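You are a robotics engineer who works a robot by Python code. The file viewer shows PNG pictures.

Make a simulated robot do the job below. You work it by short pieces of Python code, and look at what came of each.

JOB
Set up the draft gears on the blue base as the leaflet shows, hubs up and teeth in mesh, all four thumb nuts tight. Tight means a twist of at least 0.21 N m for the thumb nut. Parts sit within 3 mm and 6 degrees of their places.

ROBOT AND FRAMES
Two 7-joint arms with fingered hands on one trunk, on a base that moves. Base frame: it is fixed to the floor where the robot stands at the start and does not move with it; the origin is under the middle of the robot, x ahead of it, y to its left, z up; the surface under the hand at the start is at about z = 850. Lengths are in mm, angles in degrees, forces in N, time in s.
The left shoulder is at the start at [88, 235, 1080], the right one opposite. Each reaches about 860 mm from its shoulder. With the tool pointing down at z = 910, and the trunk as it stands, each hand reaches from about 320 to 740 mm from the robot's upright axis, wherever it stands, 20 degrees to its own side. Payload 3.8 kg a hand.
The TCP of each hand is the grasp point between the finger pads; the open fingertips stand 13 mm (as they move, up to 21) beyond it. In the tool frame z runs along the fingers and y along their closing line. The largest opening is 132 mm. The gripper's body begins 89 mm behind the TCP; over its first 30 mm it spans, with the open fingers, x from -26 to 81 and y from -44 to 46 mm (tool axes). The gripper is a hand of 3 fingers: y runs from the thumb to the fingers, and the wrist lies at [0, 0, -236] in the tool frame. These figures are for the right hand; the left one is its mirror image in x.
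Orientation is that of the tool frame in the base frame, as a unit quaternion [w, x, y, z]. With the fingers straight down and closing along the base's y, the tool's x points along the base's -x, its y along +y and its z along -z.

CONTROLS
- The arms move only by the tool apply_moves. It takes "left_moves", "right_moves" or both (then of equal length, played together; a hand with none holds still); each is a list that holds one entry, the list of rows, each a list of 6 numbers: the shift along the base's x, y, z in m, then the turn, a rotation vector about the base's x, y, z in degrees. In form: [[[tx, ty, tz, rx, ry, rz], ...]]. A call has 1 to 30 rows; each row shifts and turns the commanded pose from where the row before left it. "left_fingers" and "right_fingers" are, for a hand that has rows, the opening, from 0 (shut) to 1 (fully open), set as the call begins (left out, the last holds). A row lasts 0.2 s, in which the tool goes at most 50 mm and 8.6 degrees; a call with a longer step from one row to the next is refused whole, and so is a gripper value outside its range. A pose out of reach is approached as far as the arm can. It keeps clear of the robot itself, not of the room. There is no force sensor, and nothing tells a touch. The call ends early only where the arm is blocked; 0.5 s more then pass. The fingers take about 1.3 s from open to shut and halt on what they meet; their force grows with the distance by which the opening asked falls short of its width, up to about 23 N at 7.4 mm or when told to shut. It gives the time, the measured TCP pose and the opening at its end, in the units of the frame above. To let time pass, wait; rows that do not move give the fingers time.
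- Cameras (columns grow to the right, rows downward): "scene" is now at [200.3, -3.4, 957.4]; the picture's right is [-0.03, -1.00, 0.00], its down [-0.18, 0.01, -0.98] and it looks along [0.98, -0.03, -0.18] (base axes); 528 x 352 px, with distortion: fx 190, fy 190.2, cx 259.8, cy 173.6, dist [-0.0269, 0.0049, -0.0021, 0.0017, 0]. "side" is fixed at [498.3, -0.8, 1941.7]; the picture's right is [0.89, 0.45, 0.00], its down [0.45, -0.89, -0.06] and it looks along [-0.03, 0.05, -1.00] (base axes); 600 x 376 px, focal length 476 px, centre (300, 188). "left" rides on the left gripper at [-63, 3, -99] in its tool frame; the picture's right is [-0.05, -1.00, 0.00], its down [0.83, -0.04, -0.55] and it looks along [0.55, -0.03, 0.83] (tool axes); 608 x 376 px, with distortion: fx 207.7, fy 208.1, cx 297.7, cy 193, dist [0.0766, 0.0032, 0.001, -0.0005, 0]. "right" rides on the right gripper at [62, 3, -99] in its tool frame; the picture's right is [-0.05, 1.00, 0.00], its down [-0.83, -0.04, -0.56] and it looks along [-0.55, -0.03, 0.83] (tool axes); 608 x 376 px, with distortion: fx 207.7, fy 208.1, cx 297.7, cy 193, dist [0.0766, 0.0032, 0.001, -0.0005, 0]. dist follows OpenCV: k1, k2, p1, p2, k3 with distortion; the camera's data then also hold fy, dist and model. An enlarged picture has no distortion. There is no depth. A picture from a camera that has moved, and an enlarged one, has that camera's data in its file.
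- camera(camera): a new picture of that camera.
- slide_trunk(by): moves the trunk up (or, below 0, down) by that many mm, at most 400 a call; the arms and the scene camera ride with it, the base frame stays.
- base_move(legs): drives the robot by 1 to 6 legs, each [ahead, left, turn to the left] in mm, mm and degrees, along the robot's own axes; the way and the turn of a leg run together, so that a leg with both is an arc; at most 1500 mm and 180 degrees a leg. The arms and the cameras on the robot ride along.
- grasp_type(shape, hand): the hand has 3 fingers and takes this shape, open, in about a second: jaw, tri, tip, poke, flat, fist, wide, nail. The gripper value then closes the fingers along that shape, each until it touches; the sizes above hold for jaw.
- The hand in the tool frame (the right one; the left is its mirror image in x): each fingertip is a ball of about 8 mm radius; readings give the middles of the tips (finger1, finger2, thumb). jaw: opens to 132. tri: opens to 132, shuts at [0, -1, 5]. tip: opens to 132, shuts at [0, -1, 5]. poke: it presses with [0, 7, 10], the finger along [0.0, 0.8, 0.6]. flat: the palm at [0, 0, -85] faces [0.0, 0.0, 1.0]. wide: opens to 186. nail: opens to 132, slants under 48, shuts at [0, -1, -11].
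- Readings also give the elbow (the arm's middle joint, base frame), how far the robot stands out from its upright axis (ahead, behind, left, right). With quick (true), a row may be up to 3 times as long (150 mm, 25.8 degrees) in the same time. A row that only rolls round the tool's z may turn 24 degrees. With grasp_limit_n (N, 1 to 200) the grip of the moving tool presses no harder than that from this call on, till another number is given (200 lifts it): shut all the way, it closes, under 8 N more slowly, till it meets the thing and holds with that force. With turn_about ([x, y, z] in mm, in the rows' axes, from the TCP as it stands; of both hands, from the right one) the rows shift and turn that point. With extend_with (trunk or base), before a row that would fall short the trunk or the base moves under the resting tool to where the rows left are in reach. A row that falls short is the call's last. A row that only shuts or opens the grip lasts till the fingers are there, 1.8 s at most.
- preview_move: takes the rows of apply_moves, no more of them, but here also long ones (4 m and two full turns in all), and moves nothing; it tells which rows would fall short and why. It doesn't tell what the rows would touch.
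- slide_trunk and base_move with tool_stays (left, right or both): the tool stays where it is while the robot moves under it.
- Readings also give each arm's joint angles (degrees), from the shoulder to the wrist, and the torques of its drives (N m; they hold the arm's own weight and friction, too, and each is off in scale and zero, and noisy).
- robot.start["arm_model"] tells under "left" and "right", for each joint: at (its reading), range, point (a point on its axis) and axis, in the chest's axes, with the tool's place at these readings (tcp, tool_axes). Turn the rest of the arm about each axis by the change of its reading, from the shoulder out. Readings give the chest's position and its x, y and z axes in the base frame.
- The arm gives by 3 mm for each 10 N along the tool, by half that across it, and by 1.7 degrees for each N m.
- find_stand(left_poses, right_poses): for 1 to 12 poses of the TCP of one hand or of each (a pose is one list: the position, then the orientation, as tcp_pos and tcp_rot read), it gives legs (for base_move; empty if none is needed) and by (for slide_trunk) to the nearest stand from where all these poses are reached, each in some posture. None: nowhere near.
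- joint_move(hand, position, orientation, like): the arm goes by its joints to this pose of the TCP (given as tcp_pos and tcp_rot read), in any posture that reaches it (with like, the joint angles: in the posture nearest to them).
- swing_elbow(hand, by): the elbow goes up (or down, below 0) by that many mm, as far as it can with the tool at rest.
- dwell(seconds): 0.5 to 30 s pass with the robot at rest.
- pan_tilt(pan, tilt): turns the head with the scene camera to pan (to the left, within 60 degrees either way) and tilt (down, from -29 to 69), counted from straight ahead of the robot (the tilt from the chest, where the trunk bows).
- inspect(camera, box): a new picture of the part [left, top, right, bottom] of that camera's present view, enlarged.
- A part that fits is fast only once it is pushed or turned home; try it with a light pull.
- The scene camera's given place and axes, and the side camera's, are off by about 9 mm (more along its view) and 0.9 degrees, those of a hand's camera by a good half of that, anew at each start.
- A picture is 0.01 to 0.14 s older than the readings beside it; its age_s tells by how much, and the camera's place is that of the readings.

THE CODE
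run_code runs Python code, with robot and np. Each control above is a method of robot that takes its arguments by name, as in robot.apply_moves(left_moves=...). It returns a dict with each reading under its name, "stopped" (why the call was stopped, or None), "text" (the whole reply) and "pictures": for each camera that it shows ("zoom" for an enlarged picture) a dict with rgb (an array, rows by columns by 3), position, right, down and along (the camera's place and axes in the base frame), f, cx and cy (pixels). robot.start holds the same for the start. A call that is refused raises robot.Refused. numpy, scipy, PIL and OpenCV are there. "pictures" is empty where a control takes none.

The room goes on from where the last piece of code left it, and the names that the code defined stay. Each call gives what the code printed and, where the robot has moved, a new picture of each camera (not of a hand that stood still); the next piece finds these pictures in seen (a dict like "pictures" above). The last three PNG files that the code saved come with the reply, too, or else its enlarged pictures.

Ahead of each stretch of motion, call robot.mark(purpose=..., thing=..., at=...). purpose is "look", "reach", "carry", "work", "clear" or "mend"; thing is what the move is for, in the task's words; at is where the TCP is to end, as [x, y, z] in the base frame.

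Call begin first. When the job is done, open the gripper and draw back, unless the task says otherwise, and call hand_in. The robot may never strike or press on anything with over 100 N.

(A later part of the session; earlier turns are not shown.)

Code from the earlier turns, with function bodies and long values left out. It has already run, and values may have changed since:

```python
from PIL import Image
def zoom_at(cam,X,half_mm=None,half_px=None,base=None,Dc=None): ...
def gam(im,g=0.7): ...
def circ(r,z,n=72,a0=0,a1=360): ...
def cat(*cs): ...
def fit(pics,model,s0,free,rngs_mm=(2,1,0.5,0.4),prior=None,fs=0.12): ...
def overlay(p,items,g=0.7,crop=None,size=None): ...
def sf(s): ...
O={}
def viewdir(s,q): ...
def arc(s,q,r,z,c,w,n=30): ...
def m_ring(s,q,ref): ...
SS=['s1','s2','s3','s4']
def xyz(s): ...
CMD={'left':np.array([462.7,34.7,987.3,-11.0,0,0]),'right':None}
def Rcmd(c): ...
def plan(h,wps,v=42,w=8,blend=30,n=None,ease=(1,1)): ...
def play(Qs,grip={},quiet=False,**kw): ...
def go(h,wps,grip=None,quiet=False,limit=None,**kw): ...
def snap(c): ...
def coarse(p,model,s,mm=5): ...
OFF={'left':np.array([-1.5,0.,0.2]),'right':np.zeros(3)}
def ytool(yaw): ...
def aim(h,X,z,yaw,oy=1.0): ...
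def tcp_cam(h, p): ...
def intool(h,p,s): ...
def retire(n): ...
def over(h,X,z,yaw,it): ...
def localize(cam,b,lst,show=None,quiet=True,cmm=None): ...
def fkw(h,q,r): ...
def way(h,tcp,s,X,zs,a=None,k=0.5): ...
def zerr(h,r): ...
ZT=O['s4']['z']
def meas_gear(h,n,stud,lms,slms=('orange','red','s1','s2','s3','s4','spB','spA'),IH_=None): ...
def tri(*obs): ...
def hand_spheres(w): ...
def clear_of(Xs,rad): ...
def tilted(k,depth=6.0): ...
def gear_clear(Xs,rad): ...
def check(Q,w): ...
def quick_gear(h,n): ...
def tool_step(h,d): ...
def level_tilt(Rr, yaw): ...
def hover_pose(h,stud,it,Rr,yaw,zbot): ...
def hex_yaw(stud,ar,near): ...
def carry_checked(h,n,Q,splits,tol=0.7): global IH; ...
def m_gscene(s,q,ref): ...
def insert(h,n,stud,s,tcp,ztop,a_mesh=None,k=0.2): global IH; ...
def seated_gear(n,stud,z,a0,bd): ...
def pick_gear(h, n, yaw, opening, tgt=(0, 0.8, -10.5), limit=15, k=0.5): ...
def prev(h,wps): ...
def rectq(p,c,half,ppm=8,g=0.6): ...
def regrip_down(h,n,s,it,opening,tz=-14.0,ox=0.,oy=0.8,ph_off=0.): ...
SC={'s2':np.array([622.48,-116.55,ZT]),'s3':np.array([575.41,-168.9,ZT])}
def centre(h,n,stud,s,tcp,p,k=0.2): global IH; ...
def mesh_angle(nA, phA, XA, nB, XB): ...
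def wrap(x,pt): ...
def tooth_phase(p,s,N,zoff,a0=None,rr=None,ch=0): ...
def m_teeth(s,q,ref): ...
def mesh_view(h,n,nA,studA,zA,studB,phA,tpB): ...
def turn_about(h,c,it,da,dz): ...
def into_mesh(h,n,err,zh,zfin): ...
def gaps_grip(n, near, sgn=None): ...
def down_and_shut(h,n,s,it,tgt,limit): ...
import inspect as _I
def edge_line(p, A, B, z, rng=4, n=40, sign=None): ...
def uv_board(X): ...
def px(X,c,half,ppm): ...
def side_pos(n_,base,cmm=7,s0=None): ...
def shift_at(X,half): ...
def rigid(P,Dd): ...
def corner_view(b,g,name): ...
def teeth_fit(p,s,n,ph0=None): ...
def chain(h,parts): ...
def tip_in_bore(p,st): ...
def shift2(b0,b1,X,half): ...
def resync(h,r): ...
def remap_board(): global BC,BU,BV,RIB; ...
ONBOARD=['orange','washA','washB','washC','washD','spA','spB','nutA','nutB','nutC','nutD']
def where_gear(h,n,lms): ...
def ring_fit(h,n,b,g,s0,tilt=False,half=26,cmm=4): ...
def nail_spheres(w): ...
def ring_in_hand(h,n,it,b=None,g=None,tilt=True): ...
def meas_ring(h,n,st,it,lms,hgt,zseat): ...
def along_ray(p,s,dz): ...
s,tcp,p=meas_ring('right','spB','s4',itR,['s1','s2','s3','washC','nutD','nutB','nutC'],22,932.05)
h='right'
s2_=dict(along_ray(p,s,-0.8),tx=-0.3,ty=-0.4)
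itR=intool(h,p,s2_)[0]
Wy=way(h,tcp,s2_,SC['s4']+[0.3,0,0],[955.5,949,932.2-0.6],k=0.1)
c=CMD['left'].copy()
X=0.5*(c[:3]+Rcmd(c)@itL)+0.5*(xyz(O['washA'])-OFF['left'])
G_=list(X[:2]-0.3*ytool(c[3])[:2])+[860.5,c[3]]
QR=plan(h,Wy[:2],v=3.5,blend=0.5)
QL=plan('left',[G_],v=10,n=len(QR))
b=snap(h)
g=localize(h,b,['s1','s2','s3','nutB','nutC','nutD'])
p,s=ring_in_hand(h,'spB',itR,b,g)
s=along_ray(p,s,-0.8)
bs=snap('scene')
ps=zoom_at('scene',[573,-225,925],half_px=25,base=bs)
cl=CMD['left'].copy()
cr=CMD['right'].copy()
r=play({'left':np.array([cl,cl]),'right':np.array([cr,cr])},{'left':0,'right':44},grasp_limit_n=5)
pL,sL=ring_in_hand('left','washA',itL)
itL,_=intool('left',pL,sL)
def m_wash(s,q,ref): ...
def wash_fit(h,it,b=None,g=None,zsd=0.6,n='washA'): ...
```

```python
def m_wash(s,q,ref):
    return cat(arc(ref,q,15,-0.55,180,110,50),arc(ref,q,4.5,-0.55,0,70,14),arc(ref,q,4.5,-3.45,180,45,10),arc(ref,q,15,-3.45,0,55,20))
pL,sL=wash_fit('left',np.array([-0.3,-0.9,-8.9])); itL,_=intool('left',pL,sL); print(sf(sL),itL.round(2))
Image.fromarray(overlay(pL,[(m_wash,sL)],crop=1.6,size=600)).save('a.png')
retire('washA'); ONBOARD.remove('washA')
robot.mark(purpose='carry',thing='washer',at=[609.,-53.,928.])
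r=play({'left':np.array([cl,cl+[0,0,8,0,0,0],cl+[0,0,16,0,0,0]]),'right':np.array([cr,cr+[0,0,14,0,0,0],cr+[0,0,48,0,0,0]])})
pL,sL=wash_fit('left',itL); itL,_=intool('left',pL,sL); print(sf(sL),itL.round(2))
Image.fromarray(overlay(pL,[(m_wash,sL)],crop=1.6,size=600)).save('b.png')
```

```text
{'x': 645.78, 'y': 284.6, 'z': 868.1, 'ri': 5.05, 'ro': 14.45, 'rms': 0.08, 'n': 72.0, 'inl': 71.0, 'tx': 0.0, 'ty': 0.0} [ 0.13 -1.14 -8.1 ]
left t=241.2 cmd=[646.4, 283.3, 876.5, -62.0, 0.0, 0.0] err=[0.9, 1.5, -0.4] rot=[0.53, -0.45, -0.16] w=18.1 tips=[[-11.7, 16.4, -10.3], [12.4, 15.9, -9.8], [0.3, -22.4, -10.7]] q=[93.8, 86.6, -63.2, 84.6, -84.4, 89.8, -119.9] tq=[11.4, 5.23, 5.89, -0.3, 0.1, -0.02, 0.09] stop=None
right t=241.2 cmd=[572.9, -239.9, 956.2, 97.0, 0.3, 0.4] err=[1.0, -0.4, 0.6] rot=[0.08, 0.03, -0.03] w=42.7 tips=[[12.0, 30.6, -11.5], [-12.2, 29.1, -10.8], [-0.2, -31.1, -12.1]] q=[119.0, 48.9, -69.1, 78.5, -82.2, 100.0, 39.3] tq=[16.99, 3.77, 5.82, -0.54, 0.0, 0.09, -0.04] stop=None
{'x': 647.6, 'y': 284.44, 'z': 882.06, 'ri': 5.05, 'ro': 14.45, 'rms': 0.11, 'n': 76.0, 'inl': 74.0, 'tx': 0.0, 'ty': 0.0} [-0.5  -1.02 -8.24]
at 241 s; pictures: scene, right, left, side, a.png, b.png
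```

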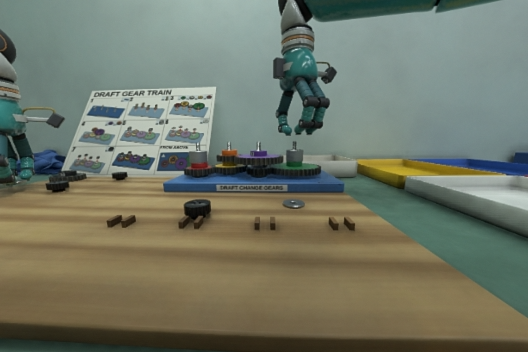

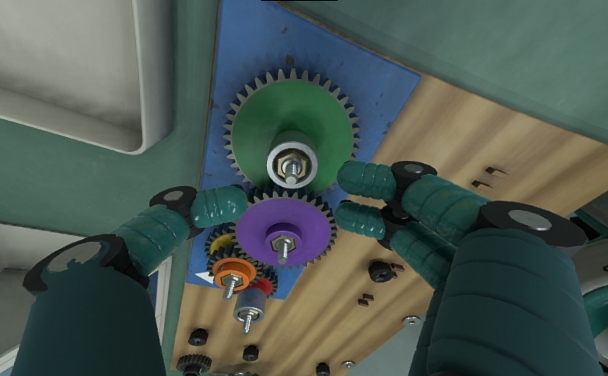

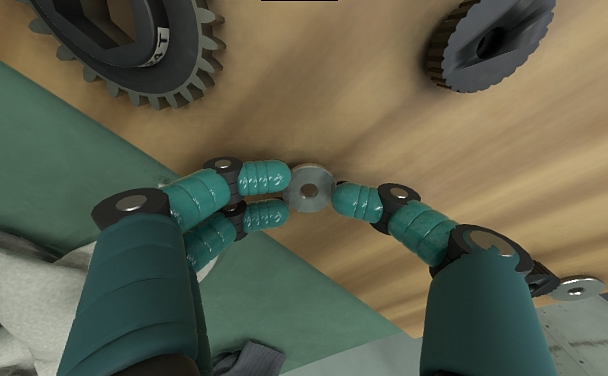

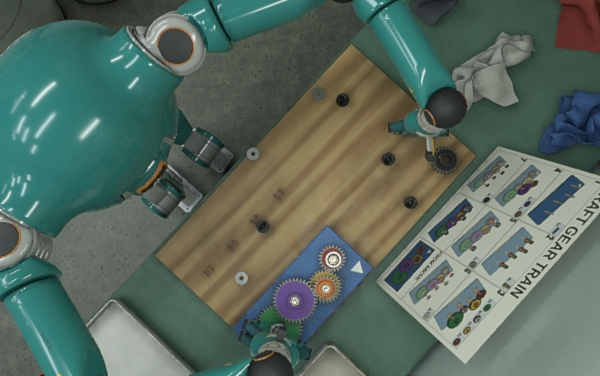

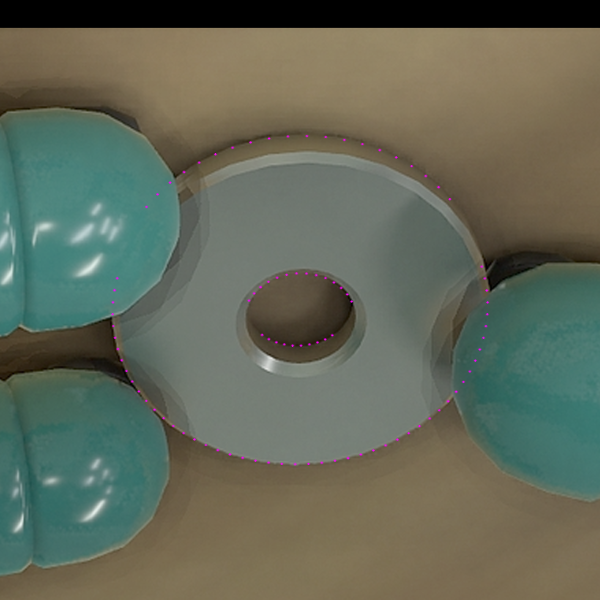

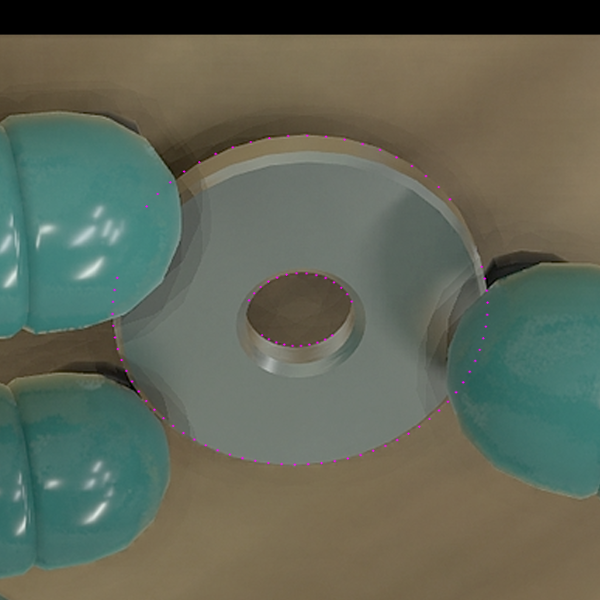

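```python
cl=CMD['left'].copy(); cr=CMD['right'].copy()
Hs=over('left',xyz(O['s1']),949.0,-80,itL)
QL=plan('left',[[640,235,915,-65],[618,40,958,-77],Hs[:2]+[955,-80],Hs],v=38,blend=15)
A=aim('right',xyz(O['washC']),884,113,oy=-0.5)
QR=plan('right',[[500,-208,950,106],[A[0]+4,A[1]-2,915,112],A],v=24,blend=25,n=len(QL)-1)
print(QL.round(0)[:,:4].tolist()); print(QR.round(0)[:,:4].tolist())
r=play({'left':QL,'right':QR},{'right':41})
def m_discside(s,q,ref):
    # outline of a short upright cylinder seen from the side: radius s['R'], top 0, height s['hh']
    return cat(arc(ref,q,s['R'],-s['hh']+0.3,0,80,30),arc(ref,q,s['R']-0.3,0,0 if viewdir(ref,q)[2]<0 else 180,80,30))
def meas_wash(h,st,it,lms):
    b=snap(h); g=localize(h,b,lms); p,s=wash_fit(h,it,b,g); t,Rt=tcp_cam(h,p)
    print(sf(s)); print('bottom-tip',(xyz(s)-[0,0,4]-xyz(O[st])).round(2),'in tool',intool(h,p,s)[0].round(2),'tcp-cmd',(t-CMD[h][:3]).round(2))
    Image.fromarray(overlay(p,[(m_wash,s),(lambda s,q,ref:circ(3,0,20),O[st])],crop=2,size=600)).save('a.png')
    bs=snap('scene'); gs=localize('scene',bs,[k for k in ['s1','s2','s3','s4','nutD','washC','nutB'] if k in SS or k in ONBOARD]); ps=zoom_at('scene',[O[st]['x'],O[st]['y'],948],half_px=18,base=bs); ps['grp']=gs
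    Image.fromarray(overlay(ps,[(lambda s,q,ref:cat(circ(15,-0.5,40),circ(15,-3.5,40)),s),(lambda s,q,ref:cat(circ(3,0,16),circ(4,-1,16)),O[st])])).save('b.png')
    return s,t,p
s,tcp,p=meas_wash('left','s1',itL,['s1','s2','s3','s4','nutB','nutC','nutD','washB'])
```

```text
[[646.0, 283.0, 876.0, -62.0], [645.0, 275.0, 883.0, -63.0], [642.0, 249.0, 903.0, -64.0], [638.0, 219.0, 919.0, -66.0], [634.0, 185.0, 926.0, -68.0], [631.0, 151.0, 933.0, -70.0], [627.0, 117.0, 941.0, -72.0], [623.0, 84.0, 948.0, -74.0], [619.0, 50.0, 956.0, -76.0], [616.0, 15.0, 957.0, -78.0], [613.0, -19.0, 956.0, -79.0], [611.0, -47.0, 955.0, -80.0], [610.0, -53.0, 949.0, -80.0]]
[[573.0, -240.0, 956.0, 97.0], [568.0, -238.0, 956.0, 98.0], [554.0, -232.0, 955.0, 99.0], [539.0, -225.0, 953.0, 101.0], [524.0, -219.0, 952.0, 103.0], [510.0, -212.0, 950.0, 105.0], [496.0, -206.0, 945.0, 107.0], [482.0, -201.0, 937.0, 108.0], [470.0, -195.0, 927.0, 110.0], [460.0, -191.0, 916.0, 111.0], [453.0, -188.0, 901.0, 112.0], [451.0, -187.0, 889.0, 113.0], [450.0, -187.0, 884.0, 113.0]]
left t=244.1 cmd=[610.0, -53.2, 949.3, -80.0, 0.0, 0.0] err=[2.7, -1.0, -0.9] rot=[0.29, -0.54, 0.14] w=18.1 tips=[[-11.7, 16.4, -10.3], [12.4, 15.9, -9.8], [0.3, -22.4, -10.7]] q=[116.5, 47.0, -65.6, 78.5, -86.3, 101.5, -100.9] tq=[15.75, 2.64, 6.02, 0.16, 0.02, -0.21, 0.21] stop=None
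right t=244.1 cmd=[450.0, -186.7, 884.3, 113.0, 0.0, 0.0] err=[0.4, -2.8, 0.0] rot=[-0.22, -0.13, -0.41] w=41.8 tips=[[11.8, 28.8, -11.4], [-11.8, 28.9, -10.6], [-0.1, -30.1, -12.1]] q=[112.0, 53.5, -70.2, 112.8, -84.7, 92.1, 50.9] tq=[13.68, 4.42, 6.1, -0.21, 0.07, -0.03, -0.03] stop=None
L81 [-0.36 -0.32 -0.36  0.03  0.19 -0.12] {'s1': 1.51, 's2': 0.5, 'nutB': 0.12, 'nutD': 0.09}
{'x': 611.72, 'y': -54.16, 'z': 956.24, 'ri': 5.05, 'ro': 14.45, 'rms': 0.11, 'n': 69.0, 'inl': 67.0, 'tx': 0.0, 'ty': 0.0}
bottom-tip [ 2.52 -0.73  3.2 ] in tool [-0.89 -1.   -8.73] tcp-cmd [ 2.61  0.12 -1.77]
C82 [-0.37  0.08  0.1   0.01  0.01  0.01] {'s2': 0.2, 'nutD': 0.05, 'washC': 0.15, 'nutB': 0.03}
at 244 s; pictures: scene, right, left, side, a.png, b.png
```

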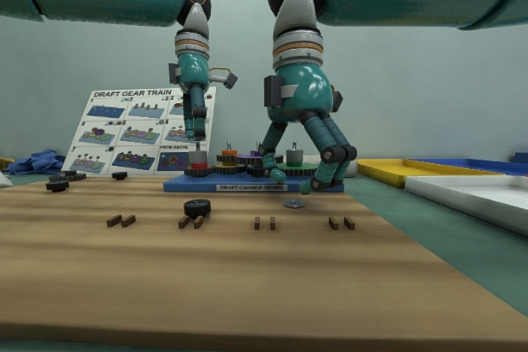

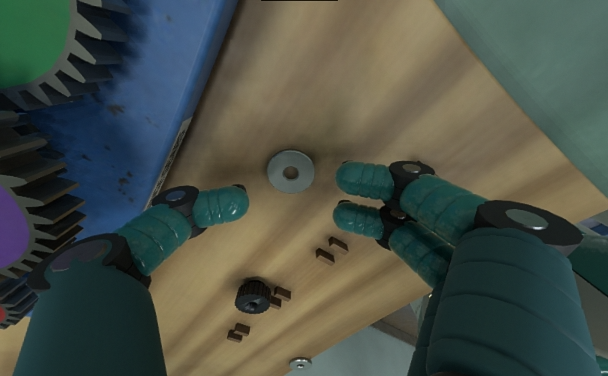

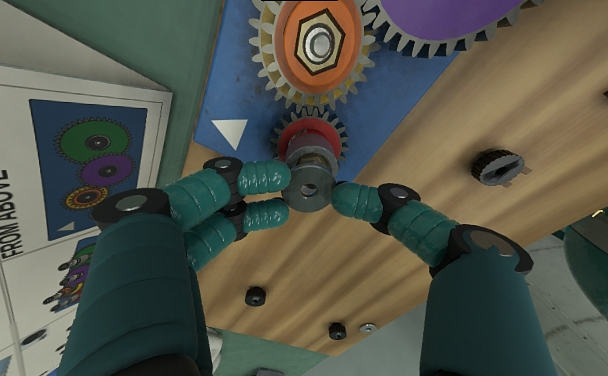

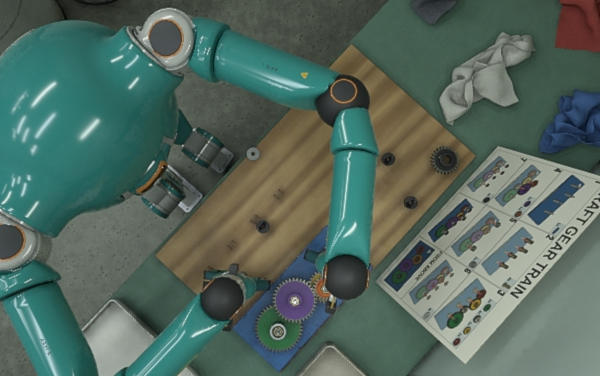

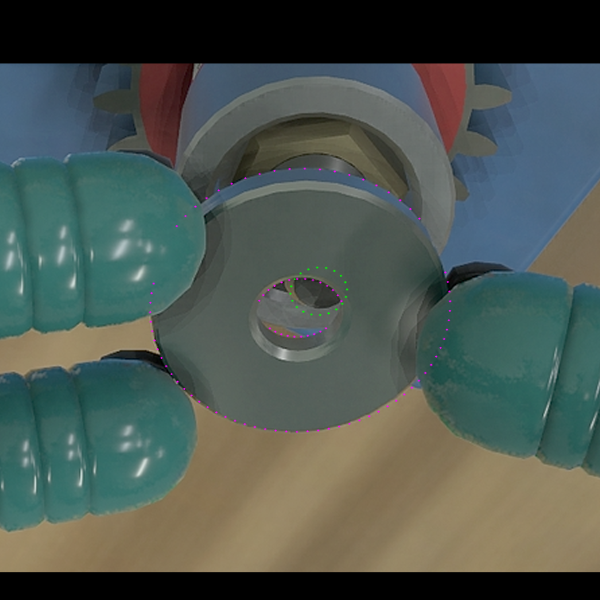

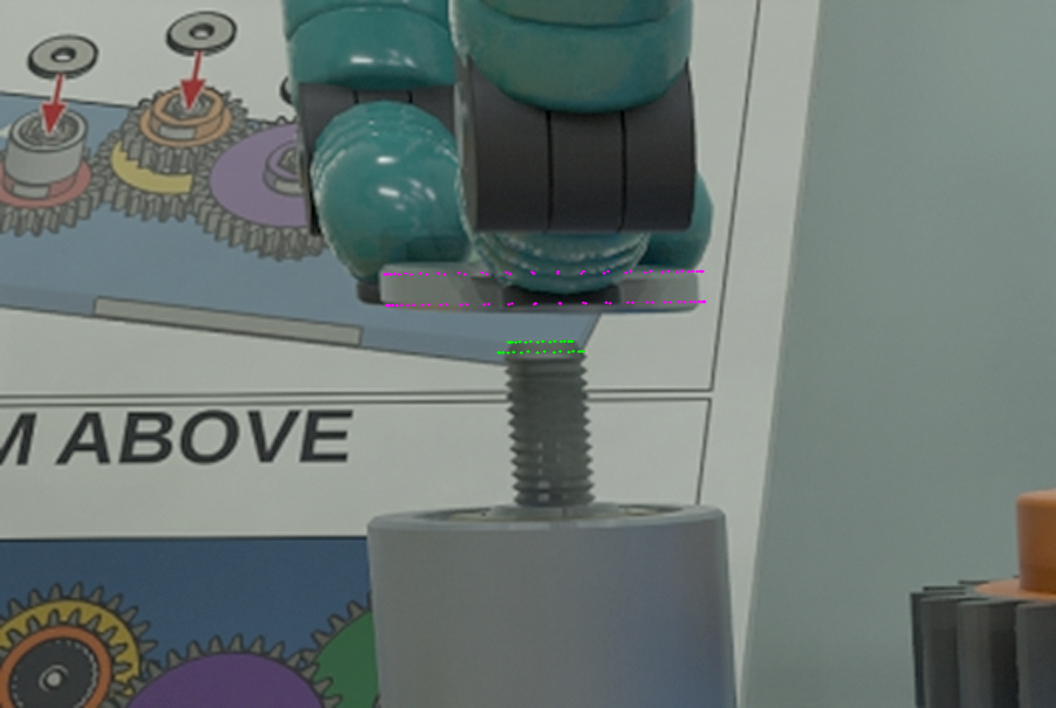

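```python
h='left'; st='s1'; itL=intool(h,p,s)[0]
s2_=dict(s,y=s['y']+0.95)
Wy=way(h,tcp,s2_,xyz(O[st]),[ZT+4+1.3],k=0.3)
pR,sR=wash_fit('right',intool('right',snap('right'),O['washC'])[0],zsd=0.8,n='washC'); itR,_=intool('right',pR,sR); print(sf(sR),itR.round(2),xyz(O['washC']).round(2))
c=CMD['right'].copy(); X=0.5*(c[:3]+Rcmd(c)@itR)+0.5*(xyz(O['washC'])-OFF['right']); print(X); G_=list(X[:2]+0.8*ytool(c[3])[:2])+[860.0,c[3]]
QR=plan('right',[G_],v=11); QL=plan(h,Wy,n=len(QR)-2)
r=play({'left':QL,'right':QR})
pR,sR=wash_fit('right',intool('right',snap('right'),O['washC'])[0],zsd=0.8,n='washC'); itR,_=intool('right',pR,sR); print('right down',sf(sR),itR.round(2))
s,tcp,p=meas_wash('left','s1',itL,['s2','s3','s4','nutB','nutC','nutD','washB'])
```

```text
{'x': 450.83, 'y': -186.88, 'z': 867.78, 'ri': 5.05, 'ro': 14.45, 'rms': 0.11, 'n': 90.0, 'inl': 83.0, 'tx': 0.0, 'ty': 0.0} [-0.05 -1.41 15.45] [ 450.73 -186.76  868.04]
[ 450.83962553 -186.26101504  868.59522748]
left t=245.2 cmd=[608.2, -53.5, 947.0, -80.0, 0.0, 0.0] err=[1.0, 0.2, -0.6] rot=[0.29, -0.54, 0.14] w=18.1 tips=[[-11.7, 16.4, -10.3], [12.4, 15.9, -9.8], [0.3, -22.4, -10.7]] q=[116.2, 47.4, -65.5, 79.6, -86.3, 101.3, -100.2] tq=[16.44, 2.71, 5.26, -0.23, 0.1, -0.11, 0.14] stop=None
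right t=245.2 cmd=[450.1, -186.6, 860.0, 113.0, 0.0, 0.0] err=[-1.1, -2.2, -0.4] rot=[-0.13, -0.19, -0.41] w=41.8 tips=[[11.8, 28.8, -11.4], [-11.8, 28.9, -10.6], [-0.1, -30.1, -12.1]] q=[109.6, 52.9, -71.6, 113.2, -87.6, 90.3, 51.1] tq=[14.05, 3.77, 5.98, 0.0, 0.1, -0.04, -0.01] stop=None
right down {'x': 451.11, 'y': -188.44, 'z': 868.0, 'ri': 5.05, 'ro': 14.45, 'rms': 0.09, 'n': 93.0, 'inl': 90.0, 'tx': 0.0, 'ty': 0.0} [-0.67 -1.75 -8.15]
L83 [-1.16  0.05  0.19 -0.06 -0.04 -0.07] {'s2': 0.11, 'nutB': 0.08, 'nutD': 0.09}
{'x': 608.94, 'y': -52.93, 'z': 955.18, 'ri': 5.05, 'ro': 14.45, 'rms': 0.09, 'n': 72.0, 'inl': 68.0, 'tx': 0.0, 'ty': 0.0}
bottom-tip [-0.26  0.5   2.13] in tool [-0.81 -1.   -8.6 ] tcp-cmd [ 1.64  1.52 -0.37]
C84 [-0.55  0.1   0.03 -0.01 -0.02  0.01] {'s2': 0.19, 'nutD': 0.07, 'washC': 0.13, 'nutB': 0.03}
at 245 s; pictures: scene, right, side, a.png, b.png
```

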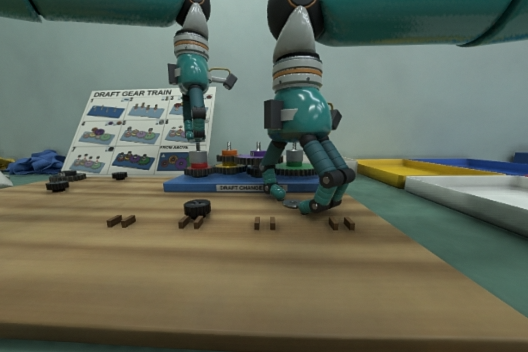

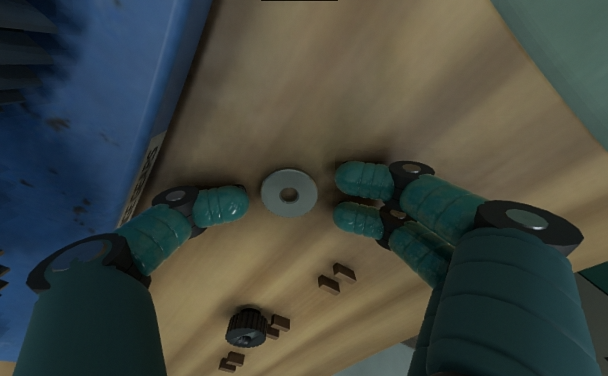

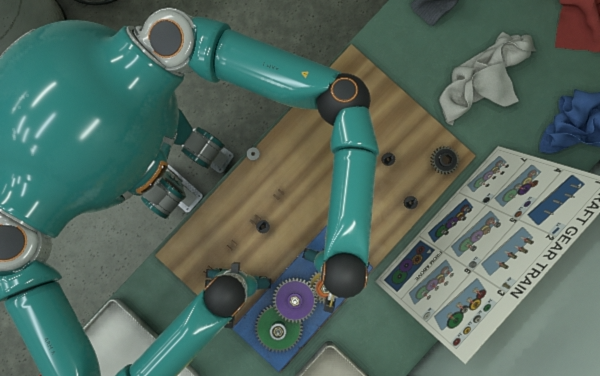

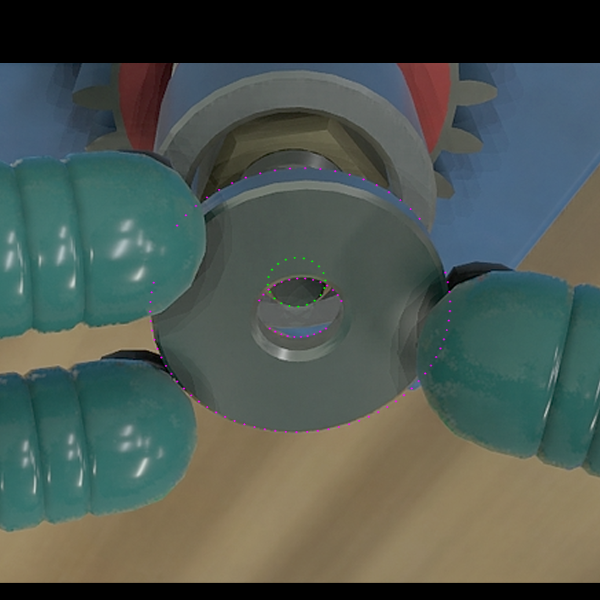

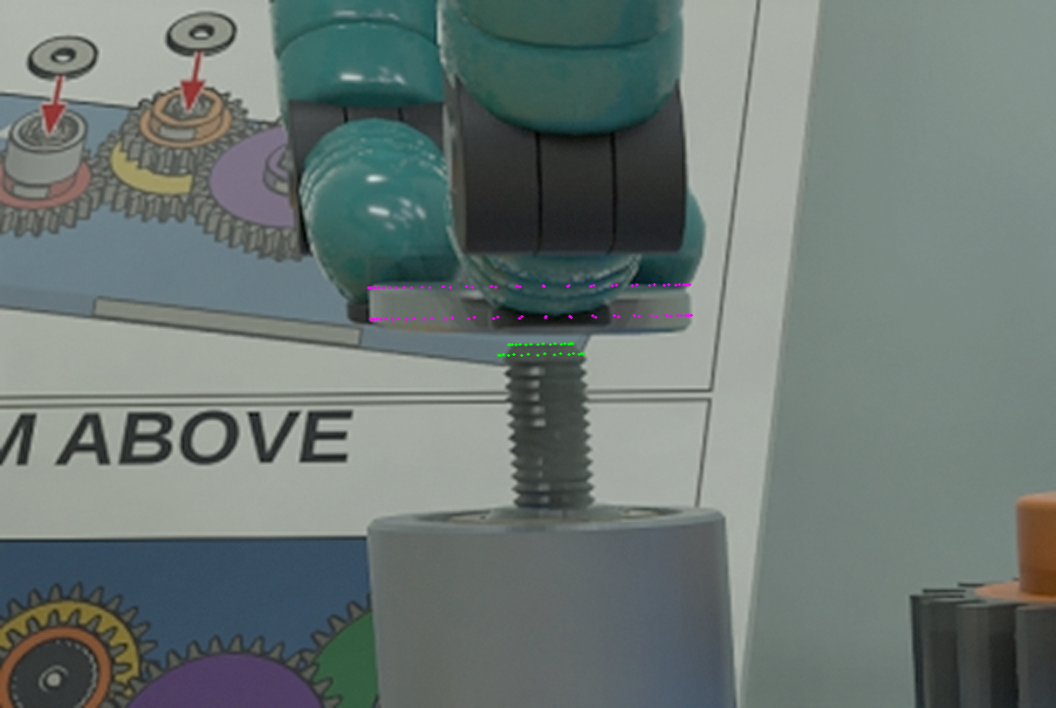

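```python
c=CMD[h].copy(); o=np.array([0.25,-1.3,0,0,0,0]); dz=lambda z:np.array([0,0,z,0,0,0])
robot.mark(purpose='carry',thing='washer onto the first stud',at=[608.4,-54.8,930.])
r=play({h:np.array([c,c+o,c+o+dz(-1.5),c+o+dz(-4.5),c+o+dz(-9),c+o+dz(-14),c+o+dz(-17.0)])})
s,tcp,p=meas_wash('left','s1',itL,['s2','s3','s4','nutB','nutC','nutD','washB'])
```

```text
left t=246.7 cmd=[608.5, -54.8, 930.0, -80.0, 0.0, 0.0] err=[1.9, 1.5, -0.5] rot=[0.29, -0.54, 0.14] w=18.2 tips=[[-11.7, 16.4, -10.3], [12.4, 15.9, -9.8], [0.3, -22.4, -10.7]] q=[114.6, 47.3, -66.0, 80.5, -87.3, 99.8, -99.9] tq=[16.06, 3.36, 5.08, 0.35, 0.07, -0.19, 0.12] stop=None
L85 [-1.17  0.41 -0.08 -0.05 -0.04  0.07] {'s2': 0.11, 'nutB': 0.04, 'nutD': 0.09}
{'x': 608.68, 'y': -53.93, 'z': 938.06, 'ri': 5.05, 'ro': 14.45, 'rms': 0.11, 'n': 67.0, 'inl': 66.0, 'tx': 0.0, 'ty': 0.0}
bottom-tip [ -0.52  -0.5  -14.99] in tool [-0.76 -0.96 -8.49] tcp-cmd [ 1.1   1.77 -0.38]
C86 [-0.45  0.13  0.12 -0.01 -0.01  0.01] {'s2': 0.19, 'nutD': 0.06, 'washC': 0.14, 'nutB': 0.03}
at 247 s; pictures: scene, left, side, a.png, b.png
```

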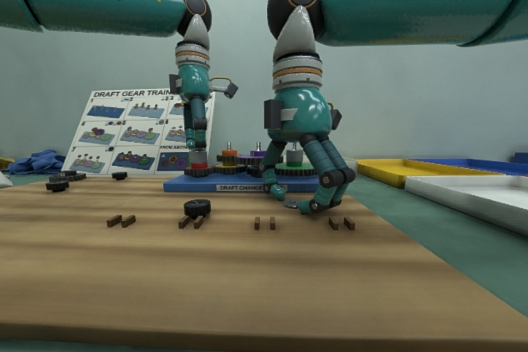

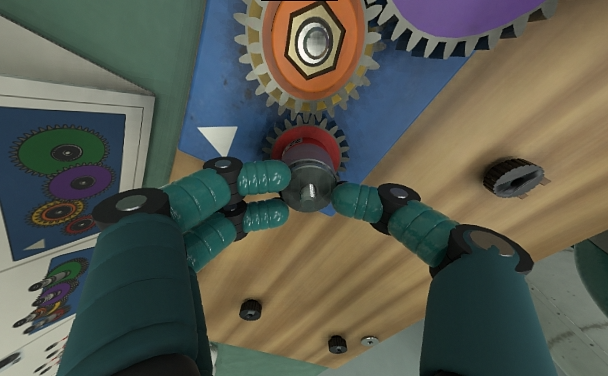

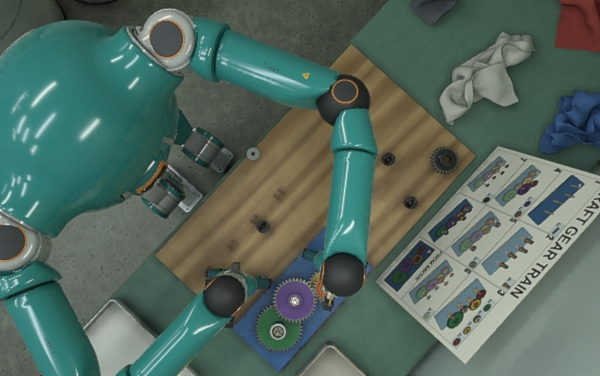

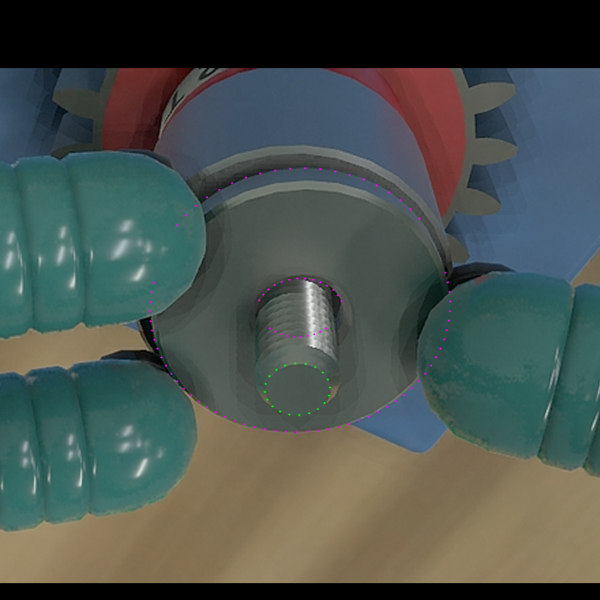

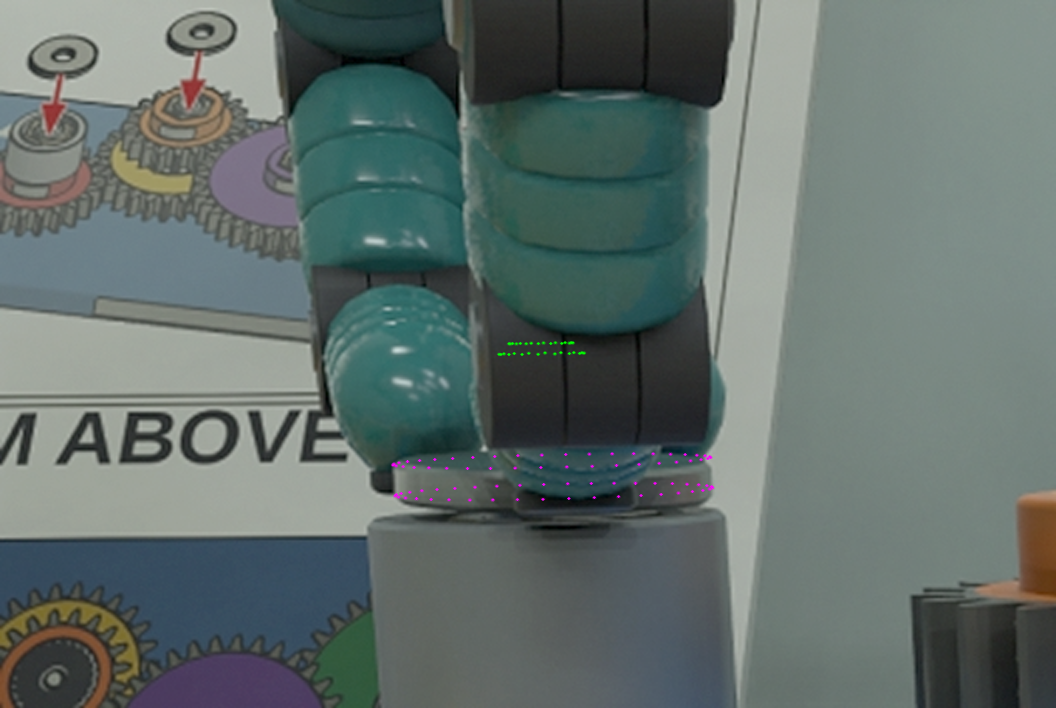

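```python
cl=CMD['left'].copy(); cr=CMD['right'].copy()
robot.mark(purpose='reach',thing='second washer (left hand lets go of the first)',at=[float(v) for v in cr[:3]])
r=play({'left':np.array([cl,cl]),'right':np.array([cr,cr])},{'left':41,'right':0},grasp_limit_n=5)
assert 14<r['right_width']<26 and r['left_width']>34
pR,sR=wash_fit('right',itR,n='washC'); itR,_=intool('right',pR,sR); print(sf(sR),itR.round(2))
retire('washC'); ONBOARD.remove('washC')
robot.mark(purpose='carry',thing='second washer',at=[573.,-239.,929.])
r=play({'right':np.array([cr,cr+dz(8),cr+dz(16)]),'left':np.array([cl,cl+dz(9),cl+dz(26)])})
pR,sR=wash_fit('right',itR,n='washC'); itR,_=intool('right',pR,sR); print(sf(sR),itR.round(2))
Image.fromarray(overlay(pR,[(m_wash,sR)],crop=1.8,size=600)).save('a.png')
```

```text
left t=248.3 cmd=[608.5, -54.8, 930.0, -80.0, 0.0, 0.0] err=[2.0, 1.6, -0.1] rot=[0.29, -0.54, 0.14] w=38.6 tips=[[-11.7, 28.1, -9.9], [12.2, 28.8, -10.1], [-0.6, -29.6, -11.2]] q=[114.6, 47.3, -66.0, 80.5, -87.3, 99.8, -99.9] tq=[16.3, 2.95, 5.43, 0.06, 0.1, -0.09, 0.12] stop=None
right t=248.3 cmd=[450.1, -186.6, 860.0, 113.0, 0.0, 0.0] err=[-1.0, -2.1, 0.0] rot=[-0.13, -0.19, -0.41] w=20.3 tips=[[12.0, 17.2, -10.6], [-12.1, 17.3, -10.4], [-0.2, -22.0, -11.9]] q=[109.6, 52.9, -71.6, 113.2, -87.6, 90.3, 51.2] tq=[13.48, 3.38, 5.78, -0.16, 0.04, 0.01, 0.0] stop=None
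{'x': 451.39, 'y': -188.59, 'z': 868.43, 'ri': 5.05, 'ro': 14.45, 'rms': 0.09, 'n': 77.0, 'inl': 75.0, 'tx': 0.0, 'ty': 0.0} [-0.44 -1.79 -8.19]
right t=249.2 cmd=[450.1, -186.6, 876.0, 113.0, 0.0, 0.0] err=[-0.5, -0.8, 0.8] rot=[-0.13, -0.19, -0.41] w=18.3 tips=[[11.7, 15.0, -10.4], [-12.1, 15.8, -10.3], [-0.4, -21.3, -11.0]] q=[111.0, 53.3, -70.4, 113.0, -85.7, 91.6, 51.1] tq=[14.55, 4.11, 6.07, -0.49, 0.01, 0.05, -0.02] stop=None
left t=249.2 cmd=[608.5, -54.8, 956.0, -80.0, 0.0, 0.0] err=[0.2, 1.5, 1.1] rot=[0.29, -0.54, 0.14] w=38.6 tips=[[-11.7, 28.1, -9.9], [12.2, 28.8, -10.1], [-0.6, -29.6, -11.2]] q=[117.1, 47.3, -65.0, 79.1, -85.8, 102.3, -100.2] tq=[16.71, 2.21, 5.2, -0.43, 0.1, -0.02, 0.21] stop=None
{'x': 450.48, 'y': -187.24, 'z': 883.39, 'ri': 5.05, 'ro': 14.45, 'rms': 0.07, 'n': 78.0, 'inl': 75.0, 'tx': 0.0, 'ty': 0.0} [-0.37 -2.37 -7.41]
at 249 s; pictures: scene, right, left, side, a.png
```

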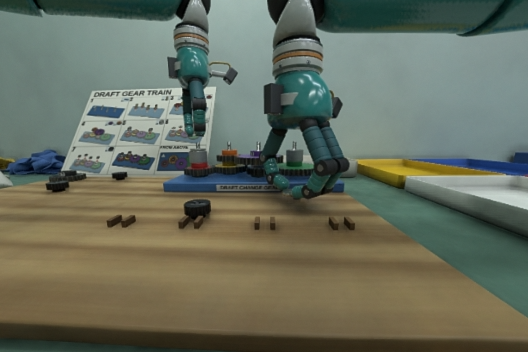

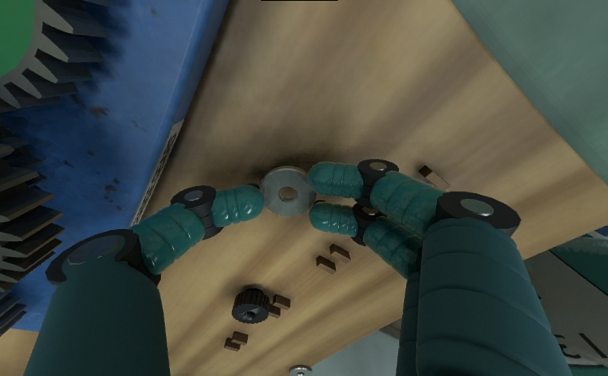

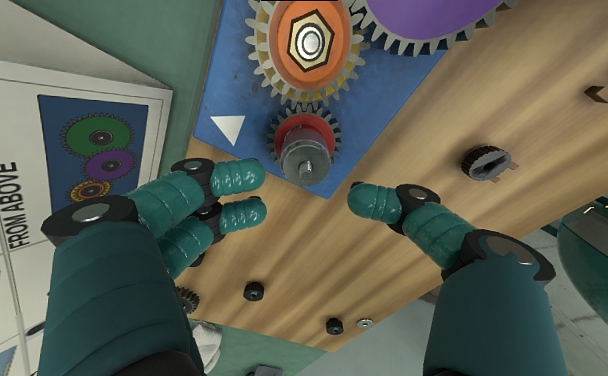

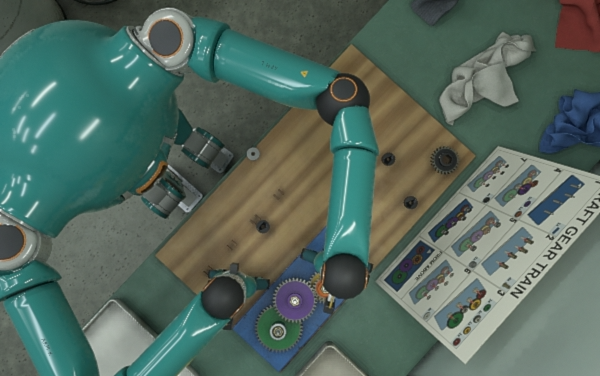

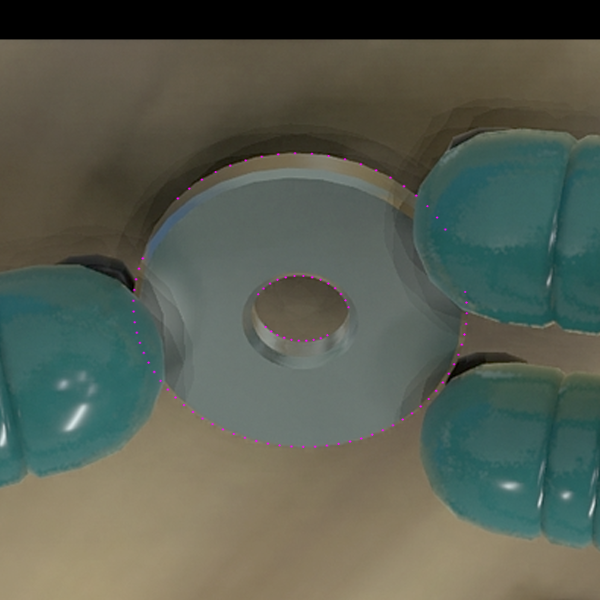

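```python
cl=CMD['left'].copy(); cr=CMD['right'].copy()
Hs=over('right',xyz(O['s4']),949.0,90,itR)
QR=plan('right',[[465,-193,915,109],[525,-219,957,98],Hs[:2]+[955,90],Hs],v=26,blend=15)
A=aim('left',xyz(O['washD']),886,-18,oy=-1.0)
QL=plan('left',[[560,40,956,-62],[A[0]+12,A[1]-20,925,-22],A],v=40,blend=25)
print(QL.round(0)[:,:4].tolist()); print(QR.round(0)[:,:4].tolist())
r=play({'left':QL,'right':np.vstack([QR[:1]]*(len(QL)-len(QR))+[QR]) if len(QL)>len(QR) else QR},{'left':41})
s,tcp,p=meas_wash('right','s4',itR,['s1','s2','s3','nutB','nutC','nutD','washB'])
```

```text
[[608.0, -55.0, 956.0, -80.0], [603.0, -44.0, 956.0, -78.0], [587.0, -12.0, 956.0, -72.0], [569.0, 22.0, 956.0, -65.0], [550.0, 55.0, 954.0, -59.0], [530.0, 87.0, 949.0, -53.0], [510.0, 119.0, 944.0, -47.0], [489.0, 152.0, 939.0, -40.0], [469.0, 184.0, 934.0, -34.0], [449.0, 216.0, 930.0, -28.0], [429.0, 246.0, 919.0, -22.0], [420.0, 262.0, 895.0, -19.0], [417.0, 267.0, 886.0, -18.0]]
[[450.0, -187.0, 876.0, 113.0], [453.0, -188.0, 883.0, 112.0], [460.0, -191.0, 903.0, 110.0], [474.0, -197.0, 921.0, 107.0], [492.0, -205.0, 934.0, 104.0], [510.0, -212.0, 946.0, 101.0], [529.0, -221.0, 956.0, 97.0], [551.0, -231.0, 956.0, 93.0], [567.0, -238.0, 954.0, 91.0], [571.0, -239.0, 949.0, 90.0]]
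left t=251.9 cmd=[417.1, 266.5, 886.3, -18.0, 0.0, 0.0] err=[0.5, 0.3, -0.4] rot=[0.66, -0.22, -0.19] w=38.6 tips=[[-11.7, 28.1, -9.9], [12.2, 28.8, -10.1], [-0.6, -29.6, -11.2]] q=[93.8, 120.7, -68.7, 138.6, -75.7, 76.1, -55.3] tq=[2.83, 3.0, 4.12, -1.0, 0.04, 0.02, 0.18] stop=None
right t=251.9 cmd=[570.5, -239.5, 949.3, 90.0, 0.0, 0.0] err=[1.8, -1.6, -1.4] rot=[-0.24, 0.08, 0.0] w=18.2 tips=[[11.7, 15.0, -10.4], [-12.1, 15.8, -10.3], [-0.4, -21.3, -11.0]] q=[118.6, 49.3, -70.2, 79.9, -82.7, 98.6, 47.0] tq=[16.34, 4.34, 5.83, -0.12, -0.07, -0.11, 0.03] stop=None
R87 [-0.52  1.33  0.51 -0.08 -0.05  0.01] {'s1': 0.08, 's2': 0.03, 's3': 0.05, 'nutB': 0.07, 'nutC': 0.09, 'nutD': 0.1}
{'x': 574.15, 'y': -240.46, 'z': 955.17, 'ri': 5.05, 'ro': 14.45, 'rms': 0.06, 'n': 70.0, 'inl': 68.0, 'tx': 0.0, 'ty': 0.0}
bottom-tip [ 0.98 -1.04  2.14] in tool [-0.48 -2.46 -7.19] tcp-cmd [ 1.19 -1.49 -1.31]
C88 [-0.1  -0.02 -0.17  0.   -0.02  0.04] {'s2': 0.01, 'nutD': 0.02, 'nutB': 0.01}
at 252 s; pictures: scene, right, left, side, a.png, b.png
```

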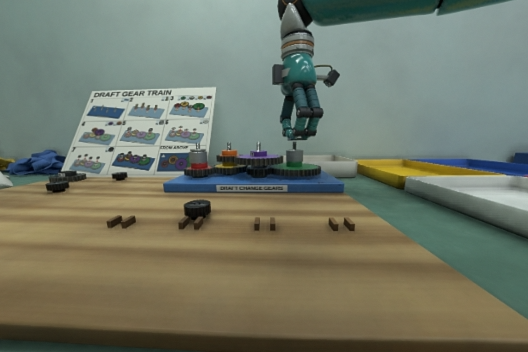

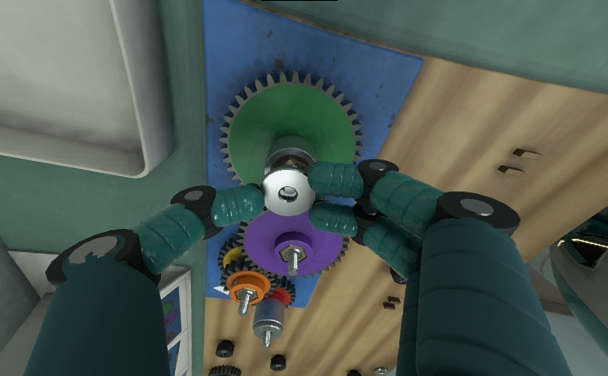

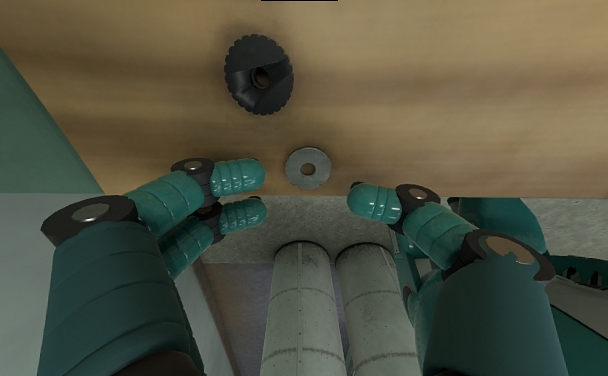

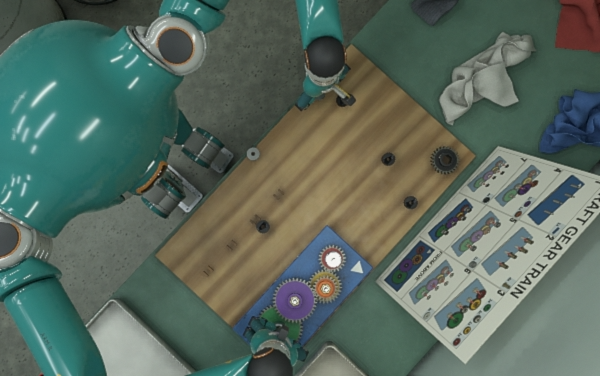

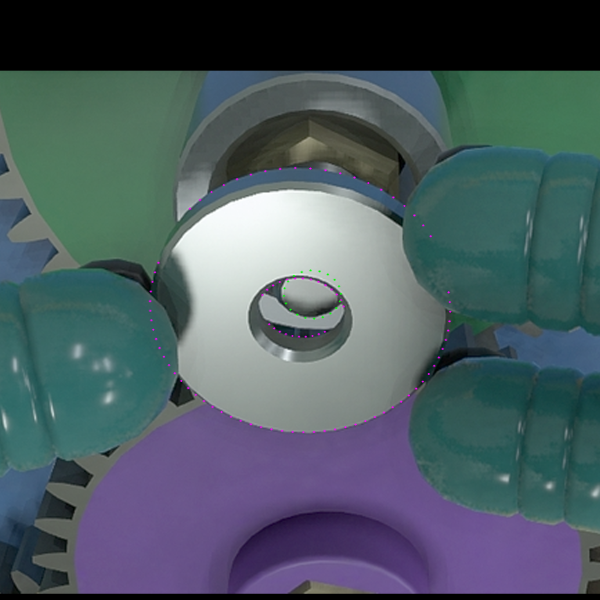

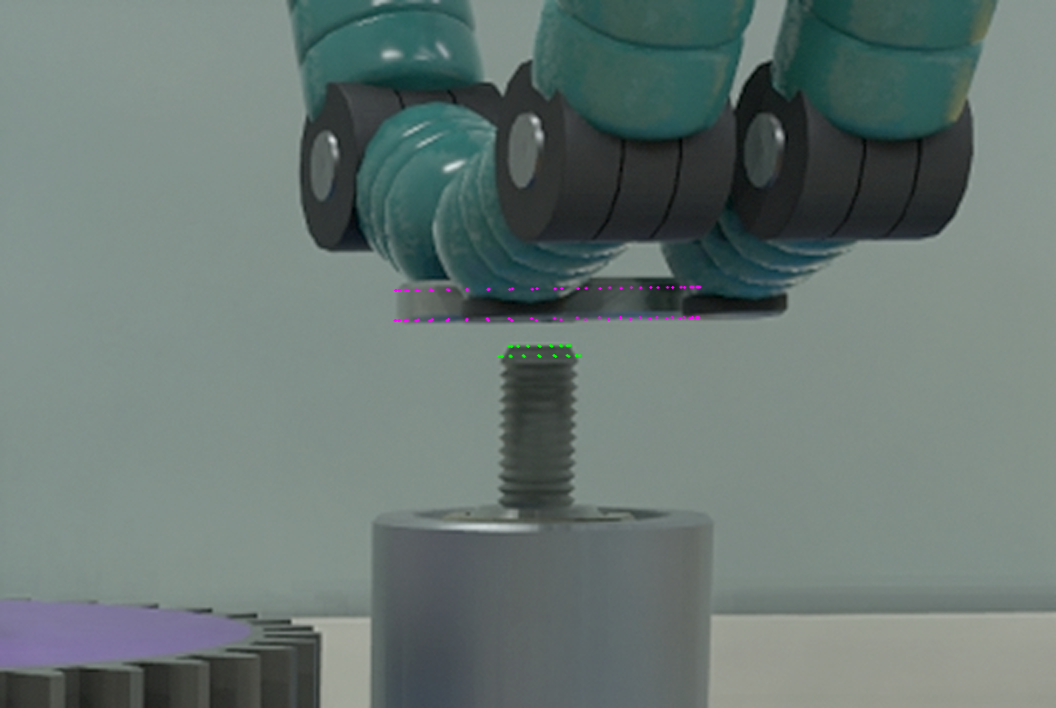

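```python
def wash_down_pose(h,n,z=860.3,oy=-1.0):
    b=snap(h); p_,s_=wash_fit(h,intool(h,b,O[n])[0],b,zsd=0.8,n=n); it_,_=intool(h,p_,s_); c=CMD[h].copy()
    X=0.5*(c[:3]+Rcmd(c)@it_)+0.5*(xyz(O[n])-OFF[h]); print(n,'in tool',it_.round(2),X.round(1)); return list(X[:2]-oy*ytool(c[3])[:2])+[z,c[3]],it_
def wash_insert(h,st,s,tcp,dst=(0,0,0)):
    c=CMD[h].copy(); o=np.r_[(xyz(O[st])+dst-xyz(s))[:2],0,0,0,0]; D_=s['z']-937.3; print('corr',o[:2].round(2),'down',round(D_,1))
    assert np.hypot(*o[:2])<1.5
    return play({h:np.array([c,c+o+dz(-0.5),c+o+dz(-3.5),c+o+dz(-8.5),c+o+dz(-D_+3),c+o+dz(-D_)])})
h='right'; st='s4'; itR=intool(h,p,s)[0]
Wy=way(h,tcp,s,xyz(O[st])+[0.25,0.1,0],[ZT+4+1.3],k=0.35)
G_,_=wash_down_pose('left','washD',z=860.2)
QL=plan('left',[G_],v=11); QR=plan(h,Wy,n=len(QL)-2)
r=play({'left':QL,'right':QR})
_,itL=wash_down_pose('left','washD')
s,tcp,p=meas_wash('right','s4',itR,['s1','s2','s3','nutB','nutC','nutD','washB'])
robot.mark(purpose='carry',thing='washer onto the fourth stud',at=[float(CMD[h][0]),float(CMD[h][1]),931.])
r=wash_insert(h,st,s,tcp,(0.25,0.1,0))
s,tcp,p=meas_wash('right','s4',itR,['s1','s2','s3','nutB','nutC','nutD','washB'])
```

```text
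washD in tool [ 0.42 -2.   18.04] [416.4 265.2 868.3]
left t=253.1 cmd=[416.7, 266.1, 860.2, -18.0, 0.0, 0.0] err=[0.1, -0.2, -0.9] rot=[0.68, -0.11, 0.39] w=39.0 tips=[[-11.7, 28.1, -9.9], [12.2, 28.8, -10.1], [-0.6, -29.6, -11.2]] q=[90.5, 119.2, -71.0, 139.2, -80.2, 71.9, -53.4] tq=[2.42, 3.54, 3.41, -0.9, -0.01, -0.25, 0.1] stop=None
right t=253.1 cmd=[570.1, -238.8, 948.1, 90.0, 0.0, 0.0] err=[0.9, -1.0, -1.3] rot=[-0.24, -0.08, 0.0] w=18.2 tips=[[11.7, 15.0, -10.4], [-12.1, 15.8, -10.3], [-0.4, -21.3, -11.0]] q=[118.6, 49.3, -70.2, 80.3, -82.7, 98.5, 47.3] tq=[16.68, 3.86, 5.91, -0.61, 0.01, -0.05, -0.01] stop=None
washD in tool [ 0.29 -1.63 -8.97] [416.3 265.1 868.8]
R89 [-0.53  0.65  1.4  -0.04 -0.07  0.07] {'s1': 0.08, 's2': 0.02, 's3': 0.07, 'nutC': 0.02, 'nutD': 0.05}
{'x': 573.28, 'y': -238.97, 'z': 955.09, 'ri': 5.05, 'ro': 14.45, 'rms': 0.07, 'n': 73.0, 'inl': 70.0, 'tx': 0.0, 'ty': 0.0}
bottom-tip [0.11 0.45 2.05] in tool [-0.49 -2.45 -7.15] tcp-cmd [ 0.75 -0.74 -0.16]
C90 [-0.71  0.12  0.16 -0.01 -0.01 -0.01] {'s2': 0.31, 's3': 0.53, 'nutD': 0.02, 'nutB': 0.01}
corr [ 0.14 -0.35] down 17.8
right t=254.6 cmd=[570.2, -239.1, 930.3, 90.0, 0.0, 0.0] err=[0.1, -0.6, -0.6] rot=[-0.24, -0.08, 0.0] w=17.9 tips=[[11.7, 15.0, -10.4], [-12.1, 15.8, -10.3], [0.2, -22.8, -10.6]] q=[116.9, 49.3, -70.7, 81.4, -83.7, 96.8, 47.7] tq=[16.52, 4.27, 5.94, -0.05, 0.09, 0.0, 0.01] stop=None
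R91 [ 1.42  0.04 -0.38 -0.16  0.02  0.  ] {'s2': 0.01, 's3': 0.04, 'nutC': 0.01}
{'x': 572.71, 'y': -239.59, 'z': 937.1, 'ri': 5.05, 'ro': 14.45, 'rms': 0.1, 'n': 64.0, 'inl': 62.0, 'tx': 0.0, 'ty': 0.0}
bottom-tip [ -0.47  -0.17 -15.93] in tool [-0.46 -2.55 -7.22] tcp-cmd [-0.08 -0.97 -0.43]
C92 [-0.15  0.   -0.13 -0.01 -0.04  0.04] {'s2': 0.01, 'nutD': 0.02, 'nutB': 0.0}
at 255 s; pictures: scene, right, left, side, a.png, b.png
```

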